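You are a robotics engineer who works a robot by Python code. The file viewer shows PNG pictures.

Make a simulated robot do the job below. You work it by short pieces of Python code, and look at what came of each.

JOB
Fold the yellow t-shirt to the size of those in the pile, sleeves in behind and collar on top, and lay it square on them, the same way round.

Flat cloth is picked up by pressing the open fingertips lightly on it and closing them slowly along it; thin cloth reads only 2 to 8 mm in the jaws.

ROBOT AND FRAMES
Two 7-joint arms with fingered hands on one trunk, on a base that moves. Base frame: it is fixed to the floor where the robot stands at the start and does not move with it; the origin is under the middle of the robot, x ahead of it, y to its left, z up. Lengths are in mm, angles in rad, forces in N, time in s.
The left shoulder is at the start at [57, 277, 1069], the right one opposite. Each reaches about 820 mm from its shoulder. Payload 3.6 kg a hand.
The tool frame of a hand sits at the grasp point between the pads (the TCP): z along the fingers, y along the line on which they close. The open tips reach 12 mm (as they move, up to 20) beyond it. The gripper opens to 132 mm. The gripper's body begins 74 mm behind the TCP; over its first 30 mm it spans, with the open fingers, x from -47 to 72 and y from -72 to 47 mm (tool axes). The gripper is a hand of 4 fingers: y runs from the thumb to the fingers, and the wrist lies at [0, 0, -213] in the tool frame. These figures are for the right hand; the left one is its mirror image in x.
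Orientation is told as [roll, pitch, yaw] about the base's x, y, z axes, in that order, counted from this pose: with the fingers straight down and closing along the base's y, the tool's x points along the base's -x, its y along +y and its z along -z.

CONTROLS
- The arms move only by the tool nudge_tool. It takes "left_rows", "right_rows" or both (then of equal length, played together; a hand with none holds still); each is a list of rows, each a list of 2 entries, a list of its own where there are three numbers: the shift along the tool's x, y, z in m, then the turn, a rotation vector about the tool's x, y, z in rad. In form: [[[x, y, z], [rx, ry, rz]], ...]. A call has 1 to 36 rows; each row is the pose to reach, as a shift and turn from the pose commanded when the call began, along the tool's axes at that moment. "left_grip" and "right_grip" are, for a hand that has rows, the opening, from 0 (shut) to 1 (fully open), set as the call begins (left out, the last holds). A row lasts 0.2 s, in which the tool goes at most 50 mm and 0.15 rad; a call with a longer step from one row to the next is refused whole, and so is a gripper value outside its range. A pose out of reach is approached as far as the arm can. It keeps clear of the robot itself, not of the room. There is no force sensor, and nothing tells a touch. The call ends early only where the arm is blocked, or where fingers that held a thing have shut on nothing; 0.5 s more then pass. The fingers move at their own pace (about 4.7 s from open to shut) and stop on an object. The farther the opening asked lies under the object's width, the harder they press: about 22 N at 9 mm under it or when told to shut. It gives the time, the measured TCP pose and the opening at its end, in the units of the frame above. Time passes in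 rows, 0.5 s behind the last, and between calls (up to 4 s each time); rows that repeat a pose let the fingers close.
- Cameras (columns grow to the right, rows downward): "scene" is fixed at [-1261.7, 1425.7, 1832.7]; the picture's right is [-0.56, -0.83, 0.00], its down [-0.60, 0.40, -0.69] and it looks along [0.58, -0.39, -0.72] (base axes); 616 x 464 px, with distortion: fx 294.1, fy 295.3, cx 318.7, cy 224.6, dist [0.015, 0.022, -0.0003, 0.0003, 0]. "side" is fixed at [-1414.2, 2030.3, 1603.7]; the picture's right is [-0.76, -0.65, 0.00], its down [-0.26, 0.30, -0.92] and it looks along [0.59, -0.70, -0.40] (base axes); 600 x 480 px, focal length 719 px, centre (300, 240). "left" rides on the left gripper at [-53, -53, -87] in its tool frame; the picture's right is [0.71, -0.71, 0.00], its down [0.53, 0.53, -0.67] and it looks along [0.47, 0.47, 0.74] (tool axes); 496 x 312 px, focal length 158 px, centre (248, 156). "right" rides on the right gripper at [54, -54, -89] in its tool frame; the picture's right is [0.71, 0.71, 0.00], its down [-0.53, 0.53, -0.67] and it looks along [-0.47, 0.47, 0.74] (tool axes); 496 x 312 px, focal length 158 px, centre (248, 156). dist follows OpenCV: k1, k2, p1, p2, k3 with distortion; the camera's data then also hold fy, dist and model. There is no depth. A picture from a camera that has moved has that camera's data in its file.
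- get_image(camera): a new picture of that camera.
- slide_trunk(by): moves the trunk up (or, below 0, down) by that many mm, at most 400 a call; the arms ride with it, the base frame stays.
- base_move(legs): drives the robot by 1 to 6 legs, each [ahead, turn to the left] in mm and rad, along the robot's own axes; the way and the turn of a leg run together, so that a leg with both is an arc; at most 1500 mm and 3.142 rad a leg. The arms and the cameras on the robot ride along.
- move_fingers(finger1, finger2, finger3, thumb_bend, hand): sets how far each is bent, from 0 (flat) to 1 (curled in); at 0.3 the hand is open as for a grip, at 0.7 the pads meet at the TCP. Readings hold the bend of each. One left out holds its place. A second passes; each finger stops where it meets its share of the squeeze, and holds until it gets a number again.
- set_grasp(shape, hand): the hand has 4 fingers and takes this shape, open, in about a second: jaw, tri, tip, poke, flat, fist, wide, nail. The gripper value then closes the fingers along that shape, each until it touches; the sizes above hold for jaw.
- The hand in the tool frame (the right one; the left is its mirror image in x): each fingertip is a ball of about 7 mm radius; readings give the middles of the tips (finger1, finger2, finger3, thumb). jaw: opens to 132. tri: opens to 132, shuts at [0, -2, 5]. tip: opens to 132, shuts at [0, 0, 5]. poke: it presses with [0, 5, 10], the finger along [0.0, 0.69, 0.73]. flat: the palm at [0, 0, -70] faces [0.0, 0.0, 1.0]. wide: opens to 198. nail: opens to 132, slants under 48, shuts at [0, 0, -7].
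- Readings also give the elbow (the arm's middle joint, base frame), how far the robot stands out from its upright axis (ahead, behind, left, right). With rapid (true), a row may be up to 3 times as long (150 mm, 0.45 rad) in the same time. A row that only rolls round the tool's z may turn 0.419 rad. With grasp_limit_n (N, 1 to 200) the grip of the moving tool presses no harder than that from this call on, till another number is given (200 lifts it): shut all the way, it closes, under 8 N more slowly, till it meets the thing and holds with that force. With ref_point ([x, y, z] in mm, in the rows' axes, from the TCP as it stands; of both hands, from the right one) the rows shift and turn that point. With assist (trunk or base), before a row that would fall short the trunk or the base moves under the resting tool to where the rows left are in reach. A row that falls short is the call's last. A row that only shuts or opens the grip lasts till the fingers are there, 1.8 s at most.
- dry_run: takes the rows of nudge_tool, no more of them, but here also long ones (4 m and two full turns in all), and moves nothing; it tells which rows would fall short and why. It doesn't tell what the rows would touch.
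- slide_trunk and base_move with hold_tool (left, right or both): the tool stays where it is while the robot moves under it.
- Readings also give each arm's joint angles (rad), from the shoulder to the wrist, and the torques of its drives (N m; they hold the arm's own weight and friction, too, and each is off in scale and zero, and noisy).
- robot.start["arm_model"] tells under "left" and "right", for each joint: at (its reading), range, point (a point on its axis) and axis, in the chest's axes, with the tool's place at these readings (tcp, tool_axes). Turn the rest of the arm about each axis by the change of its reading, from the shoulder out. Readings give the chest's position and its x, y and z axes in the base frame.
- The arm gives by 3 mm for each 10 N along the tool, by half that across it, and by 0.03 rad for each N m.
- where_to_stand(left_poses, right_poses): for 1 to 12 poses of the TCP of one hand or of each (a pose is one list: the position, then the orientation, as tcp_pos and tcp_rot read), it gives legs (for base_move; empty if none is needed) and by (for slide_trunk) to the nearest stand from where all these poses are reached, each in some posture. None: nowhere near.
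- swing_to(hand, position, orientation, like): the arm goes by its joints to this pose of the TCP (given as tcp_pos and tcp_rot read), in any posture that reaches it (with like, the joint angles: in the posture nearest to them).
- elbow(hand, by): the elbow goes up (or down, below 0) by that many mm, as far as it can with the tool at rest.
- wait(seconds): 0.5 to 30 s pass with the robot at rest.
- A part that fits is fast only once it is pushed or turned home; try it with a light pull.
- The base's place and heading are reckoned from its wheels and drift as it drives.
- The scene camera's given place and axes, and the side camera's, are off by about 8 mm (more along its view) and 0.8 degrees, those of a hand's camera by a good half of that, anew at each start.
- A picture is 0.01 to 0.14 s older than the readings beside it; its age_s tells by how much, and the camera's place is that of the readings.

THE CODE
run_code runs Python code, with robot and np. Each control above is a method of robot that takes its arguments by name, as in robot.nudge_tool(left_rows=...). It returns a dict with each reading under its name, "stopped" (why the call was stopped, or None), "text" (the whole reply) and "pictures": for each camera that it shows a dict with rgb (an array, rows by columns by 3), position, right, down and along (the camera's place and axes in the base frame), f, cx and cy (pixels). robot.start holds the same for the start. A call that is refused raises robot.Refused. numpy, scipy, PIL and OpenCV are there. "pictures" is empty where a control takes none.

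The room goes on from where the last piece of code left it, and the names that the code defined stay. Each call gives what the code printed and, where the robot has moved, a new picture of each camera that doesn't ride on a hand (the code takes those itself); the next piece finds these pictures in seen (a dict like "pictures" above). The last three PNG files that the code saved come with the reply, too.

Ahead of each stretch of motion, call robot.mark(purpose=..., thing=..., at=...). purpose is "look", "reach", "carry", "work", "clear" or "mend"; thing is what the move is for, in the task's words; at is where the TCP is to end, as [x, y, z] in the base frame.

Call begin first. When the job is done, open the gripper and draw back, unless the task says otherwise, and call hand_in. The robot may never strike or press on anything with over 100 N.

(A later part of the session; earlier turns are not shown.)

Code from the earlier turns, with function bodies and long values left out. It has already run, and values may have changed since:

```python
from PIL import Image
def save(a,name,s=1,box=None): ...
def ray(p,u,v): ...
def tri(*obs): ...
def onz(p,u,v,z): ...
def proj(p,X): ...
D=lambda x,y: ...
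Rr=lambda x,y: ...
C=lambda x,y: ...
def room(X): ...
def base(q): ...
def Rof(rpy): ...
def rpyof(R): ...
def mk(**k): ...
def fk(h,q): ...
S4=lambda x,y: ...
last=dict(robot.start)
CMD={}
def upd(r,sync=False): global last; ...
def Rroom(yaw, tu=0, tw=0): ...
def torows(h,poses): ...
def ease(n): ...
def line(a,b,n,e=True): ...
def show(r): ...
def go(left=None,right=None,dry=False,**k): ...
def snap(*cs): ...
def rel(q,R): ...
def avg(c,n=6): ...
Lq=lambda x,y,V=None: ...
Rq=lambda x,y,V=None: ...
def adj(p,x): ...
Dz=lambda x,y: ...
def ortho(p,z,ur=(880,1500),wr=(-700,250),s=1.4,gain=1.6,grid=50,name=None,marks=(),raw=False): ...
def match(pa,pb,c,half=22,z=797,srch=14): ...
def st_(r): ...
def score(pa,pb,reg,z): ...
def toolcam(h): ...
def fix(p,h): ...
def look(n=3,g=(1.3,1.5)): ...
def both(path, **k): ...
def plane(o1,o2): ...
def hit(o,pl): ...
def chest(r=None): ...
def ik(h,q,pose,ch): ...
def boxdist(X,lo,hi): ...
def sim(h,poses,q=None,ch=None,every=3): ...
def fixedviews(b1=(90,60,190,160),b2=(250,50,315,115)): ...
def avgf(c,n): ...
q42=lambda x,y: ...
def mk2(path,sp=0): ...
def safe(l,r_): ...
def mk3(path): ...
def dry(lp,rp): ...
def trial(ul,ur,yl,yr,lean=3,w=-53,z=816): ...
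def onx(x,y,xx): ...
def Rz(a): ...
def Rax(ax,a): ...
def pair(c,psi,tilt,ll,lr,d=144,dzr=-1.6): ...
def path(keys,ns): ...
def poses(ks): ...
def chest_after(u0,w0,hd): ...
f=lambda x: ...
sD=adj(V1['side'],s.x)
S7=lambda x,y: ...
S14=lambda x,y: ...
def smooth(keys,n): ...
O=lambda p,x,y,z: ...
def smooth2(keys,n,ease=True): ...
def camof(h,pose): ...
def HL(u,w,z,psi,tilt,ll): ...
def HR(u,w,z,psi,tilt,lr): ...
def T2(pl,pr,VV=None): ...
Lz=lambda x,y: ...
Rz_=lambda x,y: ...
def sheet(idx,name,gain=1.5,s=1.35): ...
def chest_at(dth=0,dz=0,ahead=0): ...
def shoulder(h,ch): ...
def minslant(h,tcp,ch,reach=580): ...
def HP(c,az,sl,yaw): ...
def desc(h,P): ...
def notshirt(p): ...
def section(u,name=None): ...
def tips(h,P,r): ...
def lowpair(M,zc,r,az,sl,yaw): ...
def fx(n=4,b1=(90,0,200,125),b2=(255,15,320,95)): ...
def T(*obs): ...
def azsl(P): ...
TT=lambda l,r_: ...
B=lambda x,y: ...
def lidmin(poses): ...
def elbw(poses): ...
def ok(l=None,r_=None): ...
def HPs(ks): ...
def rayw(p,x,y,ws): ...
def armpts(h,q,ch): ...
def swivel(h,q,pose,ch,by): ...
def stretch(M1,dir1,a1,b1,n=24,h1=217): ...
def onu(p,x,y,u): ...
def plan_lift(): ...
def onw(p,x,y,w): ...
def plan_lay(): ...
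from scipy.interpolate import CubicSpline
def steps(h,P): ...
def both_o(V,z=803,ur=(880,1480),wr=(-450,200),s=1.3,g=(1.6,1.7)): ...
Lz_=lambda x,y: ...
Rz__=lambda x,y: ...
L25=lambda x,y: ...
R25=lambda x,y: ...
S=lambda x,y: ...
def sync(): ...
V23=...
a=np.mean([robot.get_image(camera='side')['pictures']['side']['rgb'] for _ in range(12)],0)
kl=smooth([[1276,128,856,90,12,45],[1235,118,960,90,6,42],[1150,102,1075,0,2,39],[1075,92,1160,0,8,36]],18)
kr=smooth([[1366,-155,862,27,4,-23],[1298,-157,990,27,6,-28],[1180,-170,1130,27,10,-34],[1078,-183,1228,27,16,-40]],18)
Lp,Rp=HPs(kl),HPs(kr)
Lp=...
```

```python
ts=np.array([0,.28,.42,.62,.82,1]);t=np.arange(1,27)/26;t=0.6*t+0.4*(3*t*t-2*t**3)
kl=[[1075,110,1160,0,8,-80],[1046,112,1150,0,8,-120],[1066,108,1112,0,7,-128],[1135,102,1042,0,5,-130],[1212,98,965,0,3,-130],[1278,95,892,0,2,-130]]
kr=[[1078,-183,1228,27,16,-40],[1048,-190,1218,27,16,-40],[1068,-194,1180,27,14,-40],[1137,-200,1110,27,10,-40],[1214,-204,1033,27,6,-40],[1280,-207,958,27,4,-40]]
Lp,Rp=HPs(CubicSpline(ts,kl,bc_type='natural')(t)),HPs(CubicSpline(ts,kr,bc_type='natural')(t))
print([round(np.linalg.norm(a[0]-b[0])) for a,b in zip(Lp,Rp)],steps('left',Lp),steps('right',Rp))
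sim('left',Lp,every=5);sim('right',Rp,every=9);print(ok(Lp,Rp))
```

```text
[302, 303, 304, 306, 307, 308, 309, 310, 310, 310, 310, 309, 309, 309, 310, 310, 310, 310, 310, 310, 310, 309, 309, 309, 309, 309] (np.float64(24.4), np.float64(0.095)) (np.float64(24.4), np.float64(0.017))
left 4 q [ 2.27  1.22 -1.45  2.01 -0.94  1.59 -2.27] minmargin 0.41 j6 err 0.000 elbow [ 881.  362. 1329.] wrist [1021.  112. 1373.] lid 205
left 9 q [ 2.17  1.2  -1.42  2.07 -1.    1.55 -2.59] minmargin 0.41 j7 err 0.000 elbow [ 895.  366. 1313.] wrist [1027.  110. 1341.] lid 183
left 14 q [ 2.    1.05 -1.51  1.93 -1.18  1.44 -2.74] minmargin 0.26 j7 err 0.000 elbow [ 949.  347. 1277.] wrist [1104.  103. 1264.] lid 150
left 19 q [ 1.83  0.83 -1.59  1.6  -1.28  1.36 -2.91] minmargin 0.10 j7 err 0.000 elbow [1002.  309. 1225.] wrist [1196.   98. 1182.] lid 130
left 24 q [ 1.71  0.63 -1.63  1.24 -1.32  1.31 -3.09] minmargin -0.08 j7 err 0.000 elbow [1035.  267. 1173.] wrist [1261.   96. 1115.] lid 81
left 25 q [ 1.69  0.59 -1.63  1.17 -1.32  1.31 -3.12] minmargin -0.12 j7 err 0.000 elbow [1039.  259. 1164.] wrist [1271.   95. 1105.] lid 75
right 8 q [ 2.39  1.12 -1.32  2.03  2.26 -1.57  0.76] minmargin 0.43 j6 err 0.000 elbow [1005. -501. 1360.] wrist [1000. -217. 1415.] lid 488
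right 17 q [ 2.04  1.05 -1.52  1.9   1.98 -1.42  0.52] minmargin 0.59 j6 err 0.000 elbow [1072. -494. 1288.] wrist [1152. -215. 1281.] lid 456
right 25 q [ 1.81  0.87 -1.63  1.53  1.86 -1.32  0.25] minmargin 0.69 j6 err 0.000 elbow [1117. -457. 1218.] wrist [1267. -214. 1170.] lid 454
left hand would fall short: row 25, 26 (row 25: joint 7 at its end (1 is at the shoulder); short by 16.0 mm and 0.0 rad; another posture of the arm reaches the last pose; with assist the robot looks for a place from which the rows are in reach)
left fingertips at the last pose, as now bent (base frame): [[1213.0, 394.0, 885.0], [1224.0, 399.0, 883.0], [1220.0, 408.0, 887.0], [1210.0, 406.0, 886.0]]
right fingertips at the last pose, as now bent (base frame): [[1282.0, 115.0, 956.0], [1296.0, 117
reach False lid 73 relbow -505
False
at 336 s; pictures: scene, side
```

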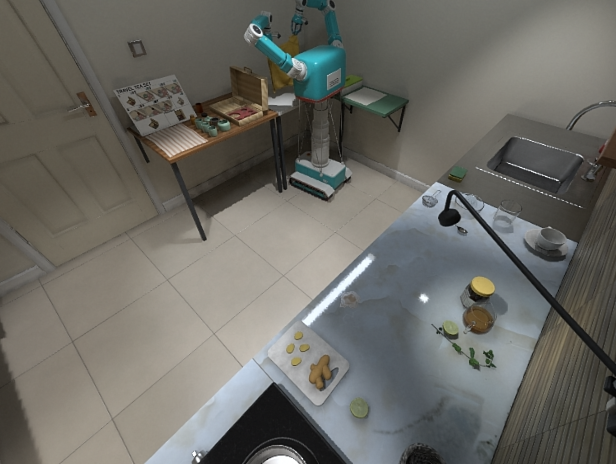

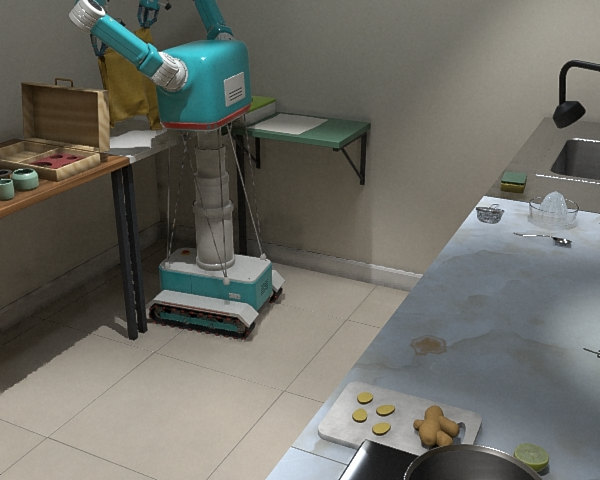

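```python
kl=[[1075,110,1160,0,8,-80],[1046,92,1152,0,8,-112],[1066,80,1112,0,7,-114],[1135,74,1042,0,5,-106],[1212,70,965,0,3,-96],[1278,68,892,0,2,-88]]
kr=[[1078,-183,1228,27,16,-40],[1048,-210,1220,27,16,-40],[1068,-222,1180,27,14,-40],[1137,-228,1110,27,10,-40],[1214,-232,1033,27,6,-40],[1280,-234,958,27,4,-40]]
Lp,Rp=HPs(CubicSpline(ts,kl,bc_type='natural')(t)),HPs(CubicSpline(ts,kr,bc_type='natural')(t))
for by in (40,60):
    q=swivel('left',np.array(last['left_joint angles']),CMD['left'],chest(),by);print(by,q.round(2));sim('left',Lp+line(Lp[-1],HP([1215,68,825],0,0,-88),4),q=q,every=5)
```

```text
40 [ 2.57  1.14 -1.9   1.93 -0.82  1.4  -2.04]
left 4 q [ 2.56  1.17 -1.81  2.   -0.82  1.43 -2.32] minmargin 0.41 j1 err 0.000 elbow [ 849.  334. 1372.] wrist [1021.  101. 1375.] lid 213
left 9 q [ 2.48  1.12 -1.78  2.05 -0.87  1.35 -2.47] minmargin 0.46 j4 err 0.000 elbow [ 871.  327. 1366.] wrist [1027.   85. 1342.] lid 203
left 14 q [ 2.3   0.94 -1.88  1.9  -0.98  1.2  -2.42] minmargin 0.58 j7 err 0.000 elbow [ 934.  297. 1339.] wrist [1104.   74. 1264.] lid 177
left 19 q [ 2.1   0.72 -1.95  1.57 -1.01  1.12 -2.39] minmargin 0.61 j7 err 0.000 elbow [ 999.  257. 1284.] wrist [1196.   70. 1182.] lid 174
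left 24 q [ 1.92  0.52 -1.98  1.21 -0.99  1.12 -2.43] minmargin 0.57 j7 err 0.000 elbow [1037.  220. 1218.] wrist [1261.   68. 1115.] lid 128
left 29 q [ 1.86  0.53 -2.07  1.44 -1.08  0.92 -2.25] minmargin 0.50 j3 err 0.000 elbow [1040.  231. 1201.] wrist [1215.   68. 1038.] lid 96
60 [ 2.71  1.1  -2.09  1.93 -0.74  1.31 -2.12]
left 4 q [ 2.7   1.14 -2.    1.99 -0.75  1.35 -2.4 ] minmargin 0.27 j1 err 0.000 elbow [ 831.  319. 1391.] wrist [1021.  101. 1375.] lid 213
left 9 q [ 2.62  1.09 -1.96  2.05 -0.8   1.27 -2.55] minmargin 0.35 j1 err 0.000 elbow [ 853.  312. 1386.] wrist [1027.   85. 1342.] lid 203
left 14 q [ 2.42  0.9  -2.04  1.9  -0.88  1.1  -2.49] minmargin 0.51 j7 err 0.000 elbow [ 922.  278. 1361.] wrist [1104.   74. 1264.] lid 177
left 19 q [ 2.18  0.67 -2.09  1.57 -0.88  1.04 -2.46] minmargin 0.47 j3 err 0.000 elbow [ 993.  238. 1303.] wrist [1196.   70. 1182.] lid 175
left 24 q [ 1.98  0.49 -2.11  1.21 -0.86  1.05 -2.49] minmargin 0.46 j3 err 0.000 elbow [1035.  206. 1233.] wrist [1261.   68. 1115.] lid 142
left 29 q [ 1.94  0.48 -2.2   1.44 -0.93  0.84 -2.32] minmargin 0.37 j3 err 0.000 elbow [1039.  212. 1218.] wrist [1215.   68. 1038.] lid 112
at 336 s; pictures: none, as the robot has not moved
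```

```python
robot.mark(purpose='work',thing='yellow t-shirt far side',at=[float(x) for x in Lp[-1][0]])
r=robot.elbow(hand='left',by=55);upd(r);show(r)
if ok(Lp,Rp):
    go(Lp,Rp)
    V26=look(4,(1.7,1.7));both_o(V26,803,(900,1400),(-430,170),1.45,(1.6,1.7))
```

```text
t 337.4 stopped None
left [1075.2  109.5 1161.1] cmd [1075.  110. 1160.] rot [  8.   -1.5 -79.8] w 0.0 elbow [ 838.7  312.  1392. ] q [ 2.69  1.11 -2.05  1.93 -0.75  1.33 -2.1 ]
right [1078.  -183.3 1229. ] cmd [1078. -183. 1228.] rot [ 14.9  -6.  -40.7] w 1.6 elbow [1010.1 -490.6 1360. ] q [ 2.39  1.09 -1.33  1.89  2.23 -1.62  0.68]
reach True lid 116 relbow -532
t 343.9 stopped None
left [1278.2   68.3  893.5] cmd [1278.   68.  892.] rot [  1.9   0.  -87.9] w 0.0 elbow [1040.8  209.8 1214.9] q [ 1.92  0.48 -2.02  1.15 -0.94  1.11 -2.45]
right [1280.8 -234.4  958.8] cmd [1280. -234.  958.] rot [  3.6  -1.6 -40. ] w 1.6 elbow [1110.3 -481.5 1216. ] q [ 1.78  0.95 -1.6   1.58  1.83 -1.34  0.23]
at 344 s; pictures: scene, side, l.png, r.png, o.png
```

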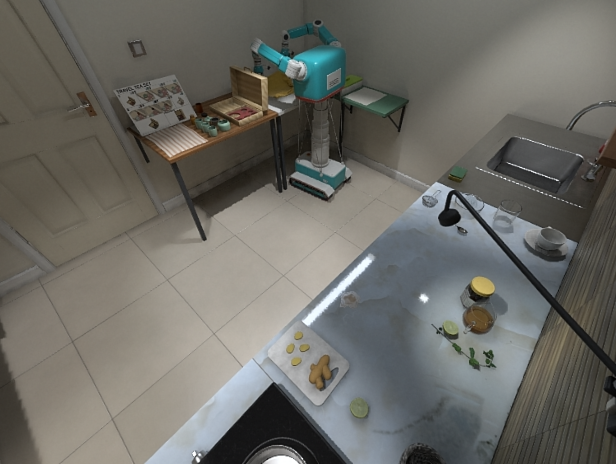

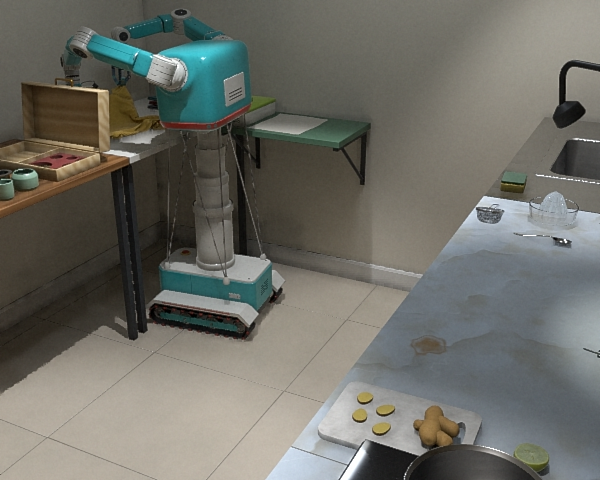

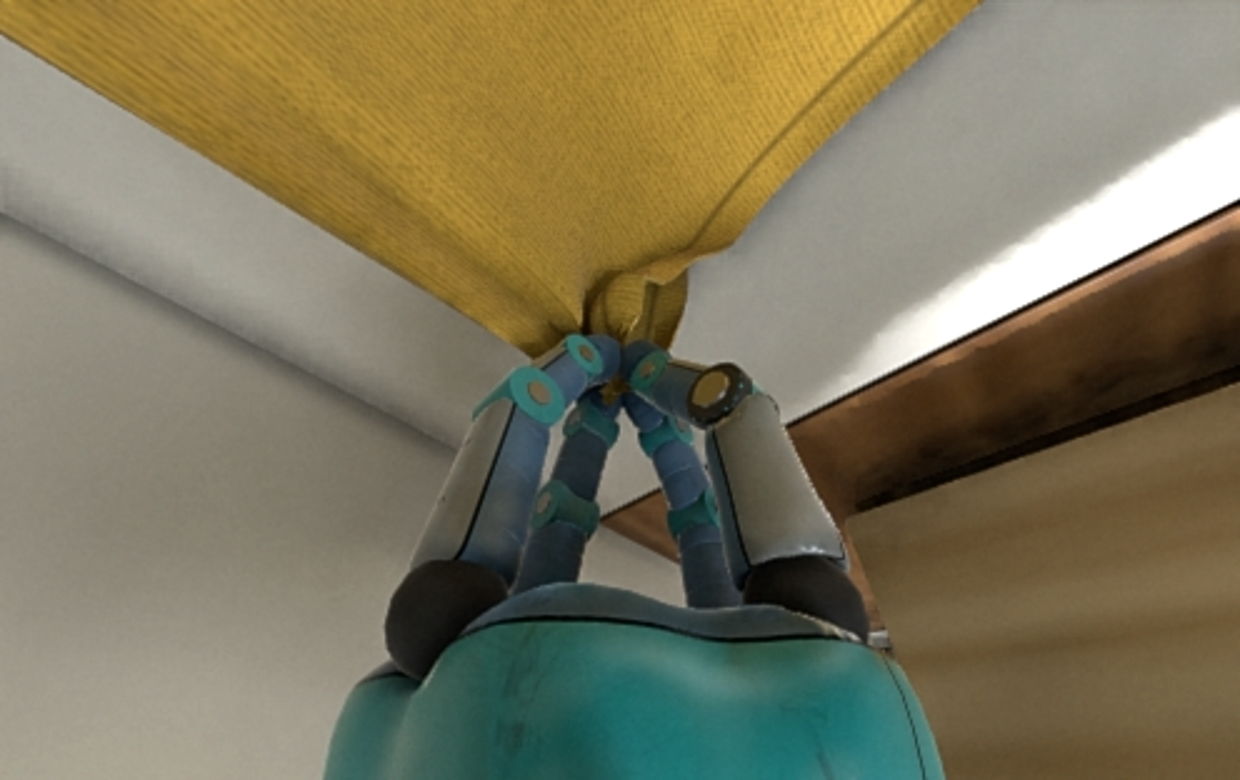

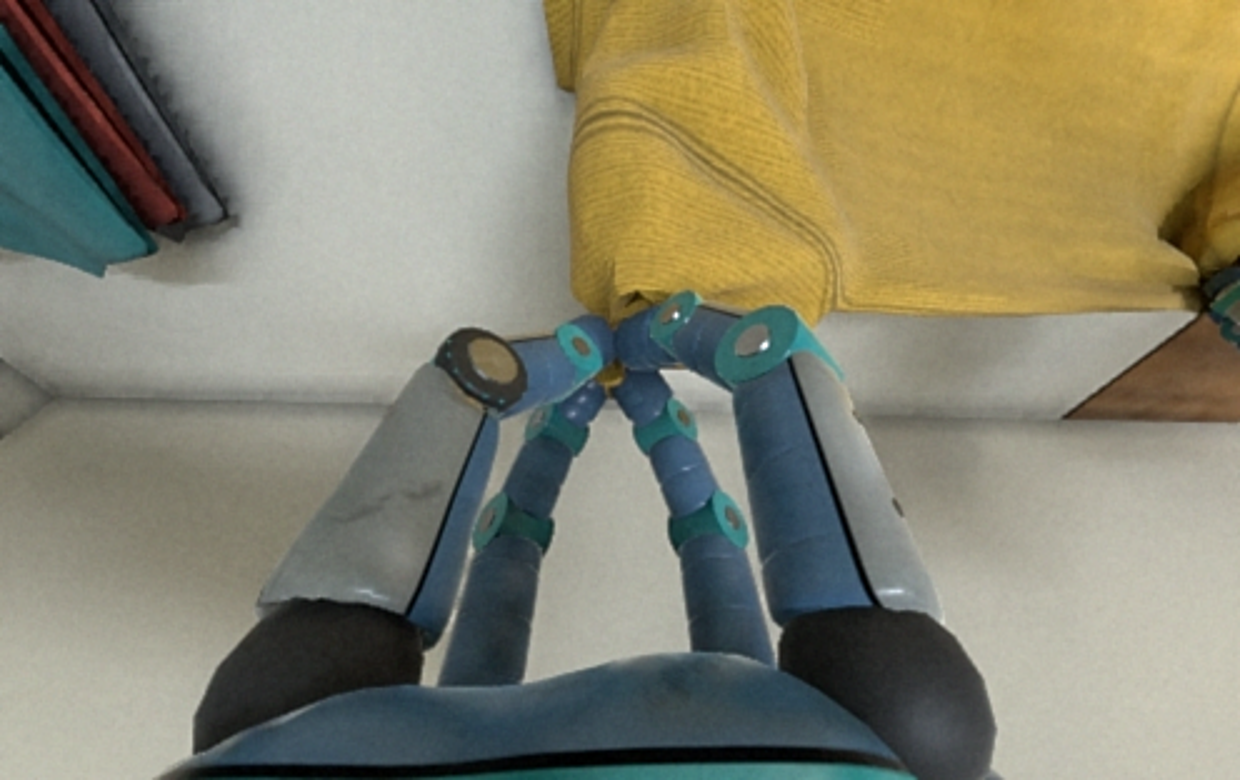

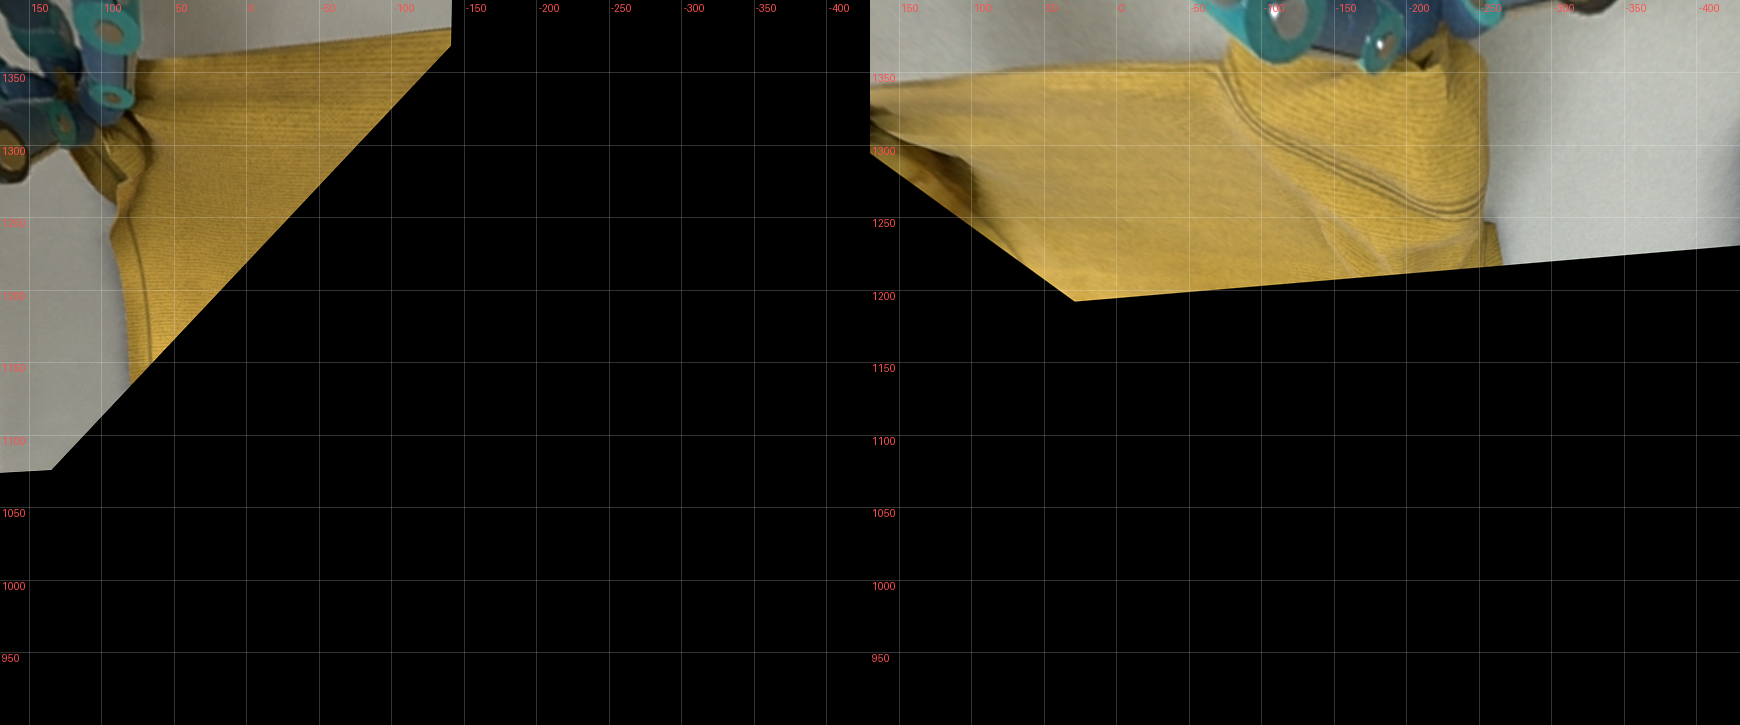

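```python
a=np.mean([robot.get_image(camera='side')['pictures']['side']['rgb'] for _ in range(16)],0)
b=np.mean([robot.get_image(camera='scene')['pictures']['scene']['rgb'] for _ in range(16)],0)
A=Image.fromarray(np.clip(a*1.9,0,255).astype(np.uint8)).crop((100,78,175,153)).resize((900,900),Image.LANCZOS)
B=Image.fromarray(np.clip(b*1.9,0,255).astype(np.uint8)).crop((260,62,305,107)).resize((900,900),Image.LANCZOS)
I=Image.new('RGB',(1800,900));I.paste(A,(0,0));I.paste(B,(900,0));I.save('f.png')
ortho(dict(sD,rgb=a.astype(np.uint8)),802,(880,1400),(-430,200),1.5,1.8,50,'o.png')
```

```text
at 344 s; pictures: f.png, o.png
```

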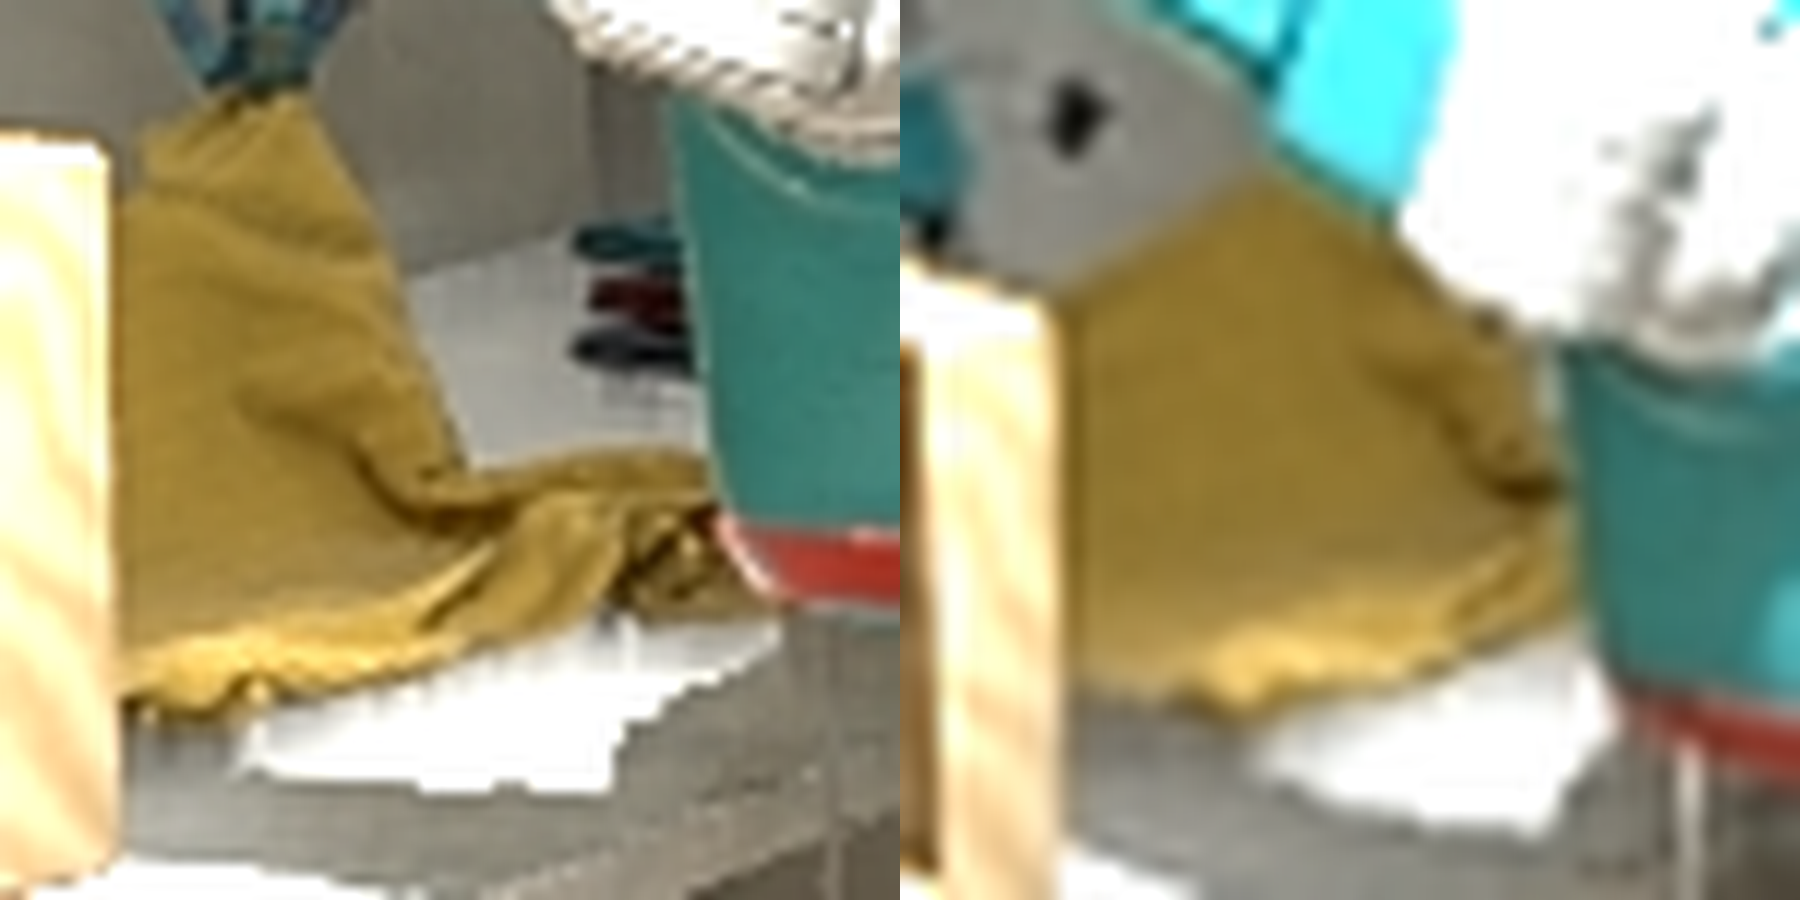

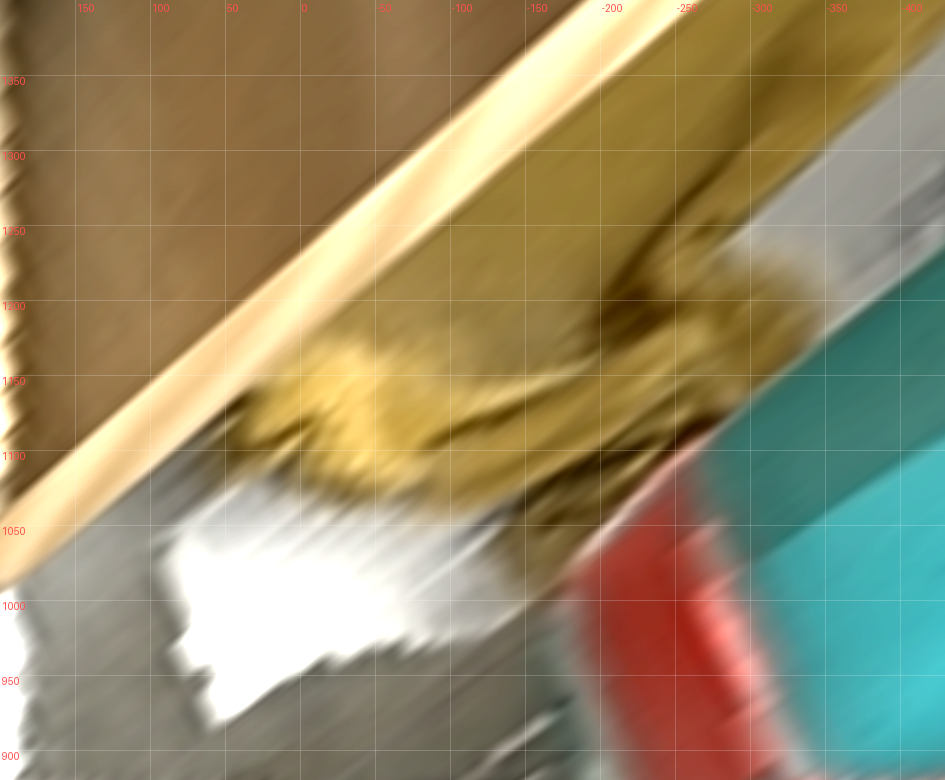

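```python
kl=smooth([[1278,68,892,0,2,-88],[1308,68,868,0,8,-84],[1338,68,845,0,16,-80]],10)
kr=smooth([[1280,-234,958,27,4,-40],[1345,-232,898,15,10,-40],[1402,-230,835,10,20,-40]],10)
Lp,Rp=HPs(kl),HPs(kr);print([round(np.linalg.norm(a[0]-b[0])) for a,b in zip(Lp,Rp)],steps('left',Lp),steps('right',Rp))
sim('left',Lp,every=5);sim('right',Rp,every=5)
print([room(Rp[-1][0]+Rp[-1][1]@np.array(v,float)).round() for v in ([-47,47,-74],[-50,50,-35])])
if ok(Lp,Rp):
    go(Lp,Rp)
    kr=[[1402,-230,835,10,20,-40]]*4+smooth([[1402,-230,835,10,20,-40],[1385,-235,890,10,17,-32],[1320,-255,975,10,8,-5],[1290,-270,1000,10,0,20]],14)
    Rp=HPs(kr);print(steps('right',Rp))
    if ok(None,Rp):
        robot.mark(purpose='reach',thing='yellow t-shirt far sleeve',at=[float(x) for x in base(np.array([1375,-250,812.]))])
        go(None,Rp,right_grip=0.36)
        V27=look(4,(1.7,1.7));both_o(V27,803,(950,1470),(-430,170),1.45,(1.6,1.7))
```

```text
[309, 307, 306, 305, 304, 303, 304, 304, 305, 305] (np.float64(11.3), np.float64(0.043)) (np.float64(25.9), np.float64(0.048))
left 4 q [ 1.87  0.43 -2.06  1.08 -0.99  0.98 -2.38] minmargin 0.51 j3 err 0.000 elbow [1048.  200. 1194.] wrist [1278.   68. 1079.] lid 116
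left 9 q [ 1.83  0.39 -2.11  1.04 -1.07  0.82 -2.26] minmargin 0.45 j3 err 0.000 elbow [1052.  192. 1179.] wrist [1279.   68. 1050.] lid 107
right 4 q [ 1.67  0.83 -1.65  1.37  1.7  -1.18  0.14] minmargin 0.83 j6 err 0.000 elbow [1128. -457. 1175.] wrist [1309. -242. 1108.] lid 481
right 9 q [ 1.56  0.72 -1.7   1.2   1.52 -0.95  0.15] minmargin 0.87 j3 err 0.000 elbow [1137. -435. 1132.] wrist [1330. -243. 1035.] lid 486
[array([1439., -229.,  927.]), array([1456., -227.,  892.])]
reach True lid 101 relbow -480
t 346.6 stopped None
left [1338.6   68.5  845.9] cmd [1338.   68.  845.] rot [ 15.9  -2.7 -80.3] w 0.0 elbow [1051.   192.8 1179.9] q [ 1.84  0.39 -2.1   1.05 -1.09  0.83 -2.25]
right [1402.3 -230.2  835.8] cmd [1402. -230.  835.] rot [ 15.5 -12.5 -41.7] w 1.6 elbow [1136.1 -436.5 1133.1] q [ 1.56  0.73 -1.69  1.2   1.52 -0.96  0.14]
(np.float64(37.1), np.float64(0.174))
reach True lid 999 relbow -492
Traceback (most recent call last):
  File "code198", line 13, in <module>
    go(None,Rp,right_grip=0.36)
    ~~^^^^^^^^^^^^^^^^^^^^^^^^^
  File "code9", line 32, in go
    r=robot.nudge_tool(**a,**k)
Refused: row 11 steps farther than a row can; nothing moved
at 347 s; pictures: scene, side
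```

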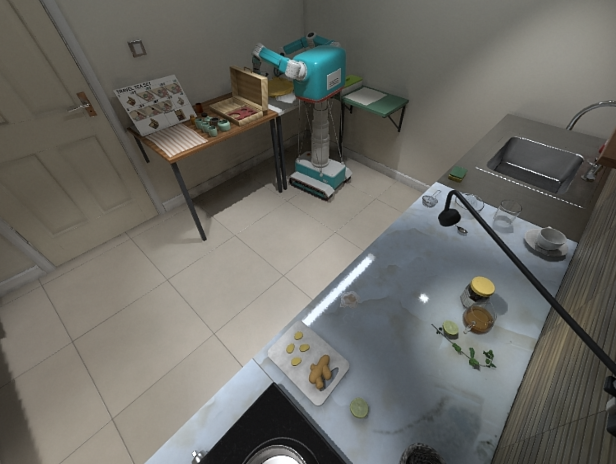

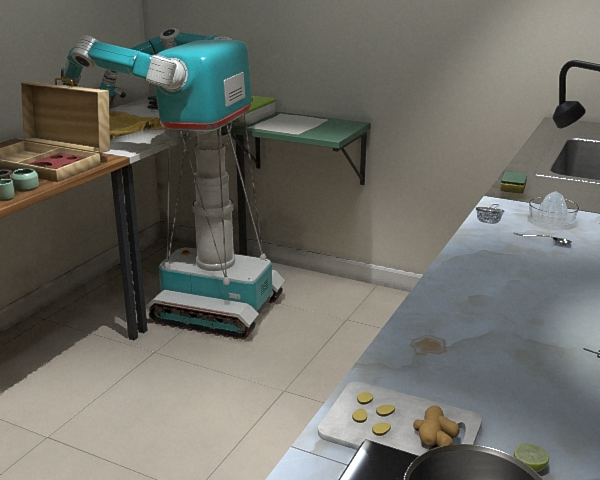

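```python
kr=[[1402,-230,835,10,20,-40],[1401,-230,836,10,20,-40],[1400,-230,839,10,20,-40],[1398,-230,844,10,20,-40]]+smooth([[1398,-230,844,10,20,-40],[1375,-238,905,10,15,-14],[1315,-255,980,10,7,15],[1270,-268,1015,10,0,42]],18)
Rp=HPs(kr);print(steps('right',Rp));sim('right',Rp,every=11)
if ok(None,Rp):
    go(None,Rp,right_grip=0.36)
    V27=look(4,(1.7,1.7));both_o(V27,803,(950,1470),(-430,170),1.45,(1.6,1.7))
```

```text
(np.float64(25.6), np.float64(0.133))
right 10 q [ 1.67  0.82 -1.65  1.31  1.65 -1.14 -0.34] minmargin 0.87 j6 err 0.000 elbow [1129. -455. 1175.] wrist [1321. -248. 1111.] lid 490
right 21 q [ 1.81  1.03 -1.51  1.56  1.91 -1.53 -1.27] minmargin 0.48 j6 err 0.000 elbow [1098. -501. 1230.] wrist [1270. -268. 1228.] lid 513
reach True lid 999 relbow -501
t 353.3 stopped None
left [1338.4   68.7  846. ] cmd [1338.   68.  845.] rot [ 15.9  -2.7 -80.3] w 0.0 elbow [1050.8  190.7 1182. ] q [ 1.85  0.39 -2.13  1.05 -1.06  0.81 -2.26]
right [1269.5 -267.8 1016.3] cmd [1270. -268. 1015.] rot [-0.2 -0.2 42. ] w 48.0 elbow [1095.9 -501.9 1234. ] q [ 1.83  1.03 -1.53  1.57  1.92 -1.52 -1.27]
at 353 s; pictures: scene, side, l.png, r.png, o.png
```

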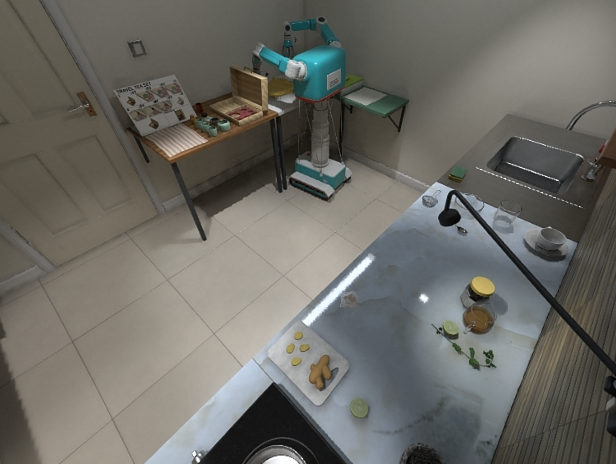

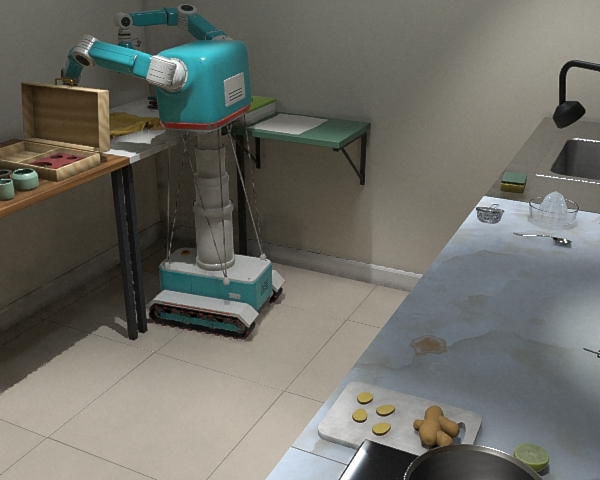

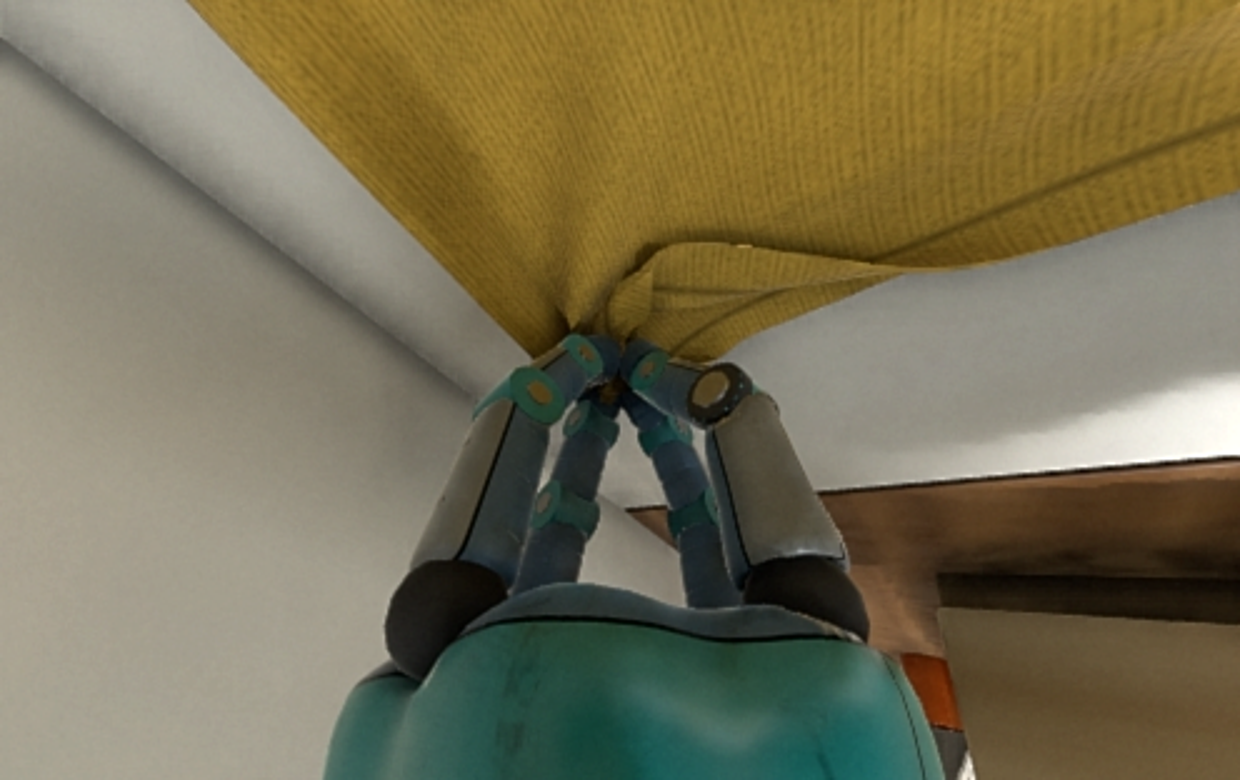

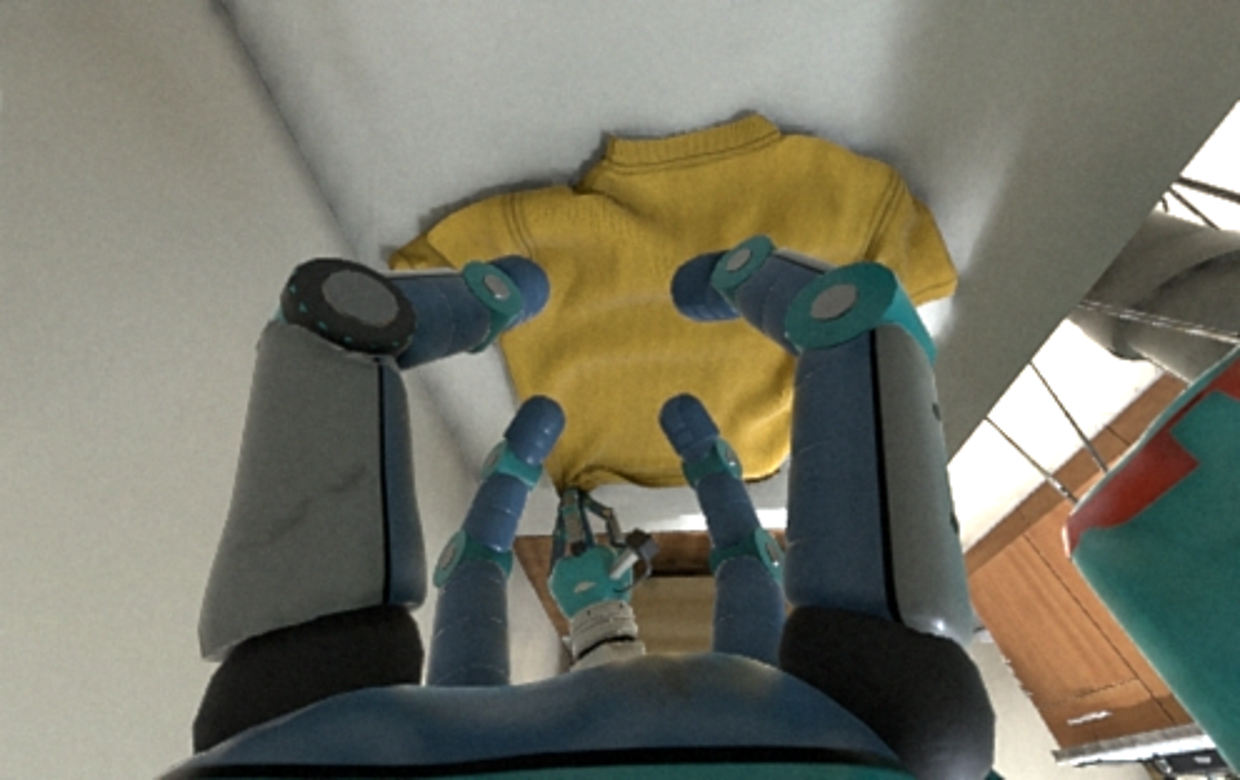

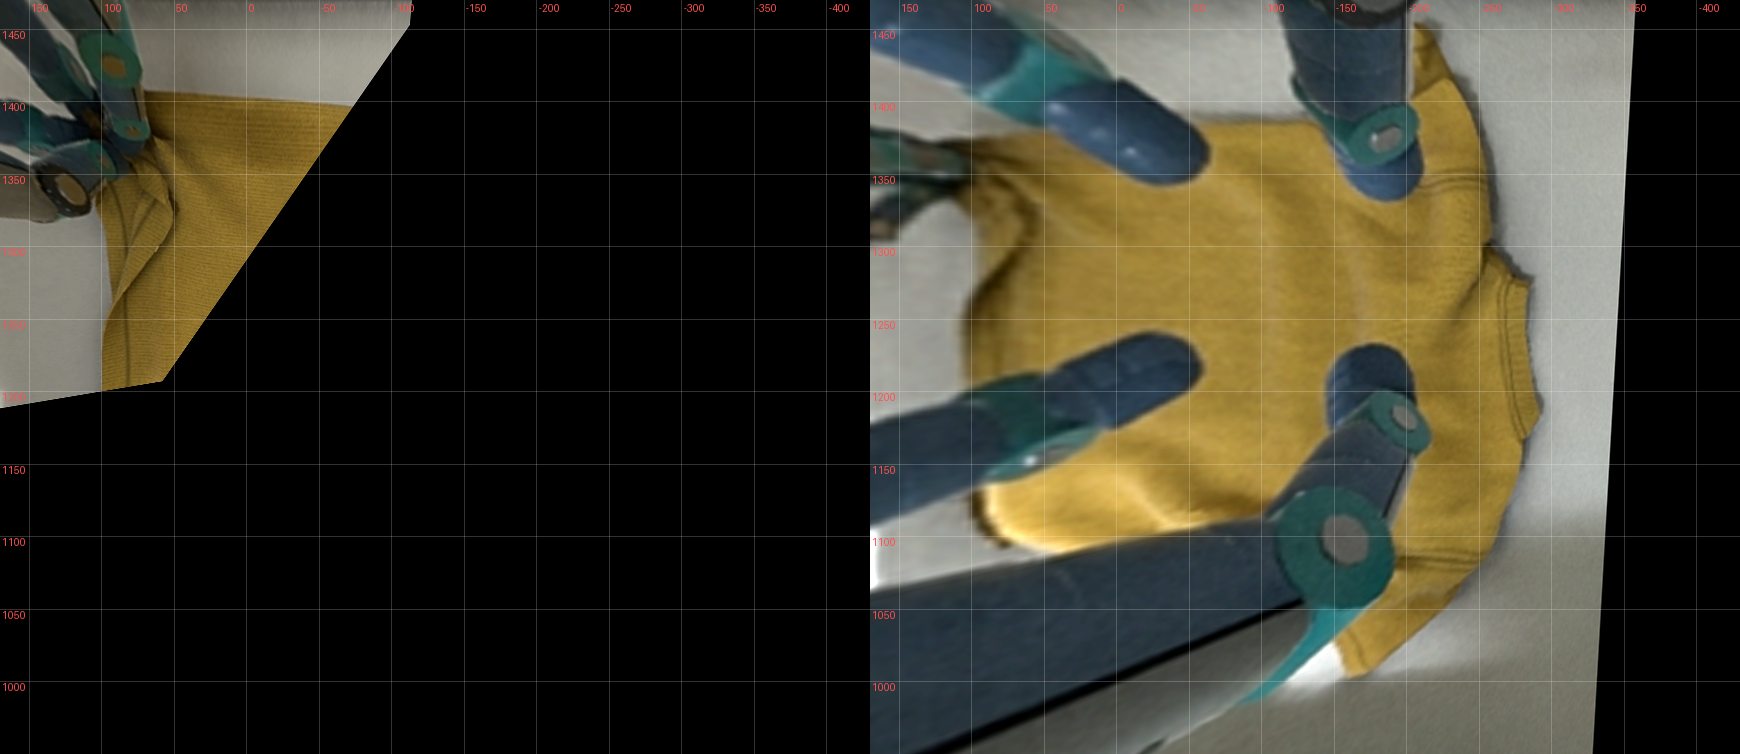

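```python
p=V27['right']
for x,y in [(222,15),(285,118),(345,225),(410,385)]:print('wall',room(onz(p,x/2.5,y/2.5,799)))
for x,y in [(1240,100),(1078,310),(950,455)]:print('edge',room(onz(p,x/2.5,y/2.5,799)))
P0=HP([1376,-236,850],0,0,42)
Rp=line(CMD['right'],P0,9);sim('right',Rp+[HP([1378,-234,809.5],0,0,42)],every=10)
if ok(None,Rp):
    go(None,Rp,right_grip=0.33)
    V28=look(4,(1.7,1.9));ortho(V28['right'],810,(1280,1480),(-330,-100),4,1.9,25,'o.png')
```

```text
wall [1483.  -352.8  799. ]
wall [1478.  -305.6  799. ]
wall [1475.  -239.4  799. ]
wall [1492.8  -81.4  799. ]
edge [ 894.3 -281.9  799. ]
edge [ 887.1 -136.4  799. ]
edge [896.2  60.1 799. ]
right 9 q [ 1.5   0.52 -1.61  0.76  1.8  -1.29 -1.65] minmargin 0.72 j6 err 0.000 elbow [1140. -382. 1096.] wrist [1378. -234. 1022.] lid 485
reach True lid 999 relbow -495
t 355.6 stopped None
left [1338.5   68.6  846.1] cmd [1338.   68.  845.] rot [ 15.9  -2.6 -80.3] w 0.0 elbow [1050.7  191.  1182.9] q [ 1.85  0.39 -2.13  1.05 -1.06  0.81 -2.26]
right [1375.9 -236.   851. ] cmd [1376. -236.  850.] rot [-0.1 -0.1 42.1] w 44.1 elbow [1140.6 -397.4 1122.1] q [ 1.56  0.6  -1.58  0.87  1.8  -1.35 -1.6 ]
at 356 s; pictures: scene, side, l.png, r.png, o.png
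```

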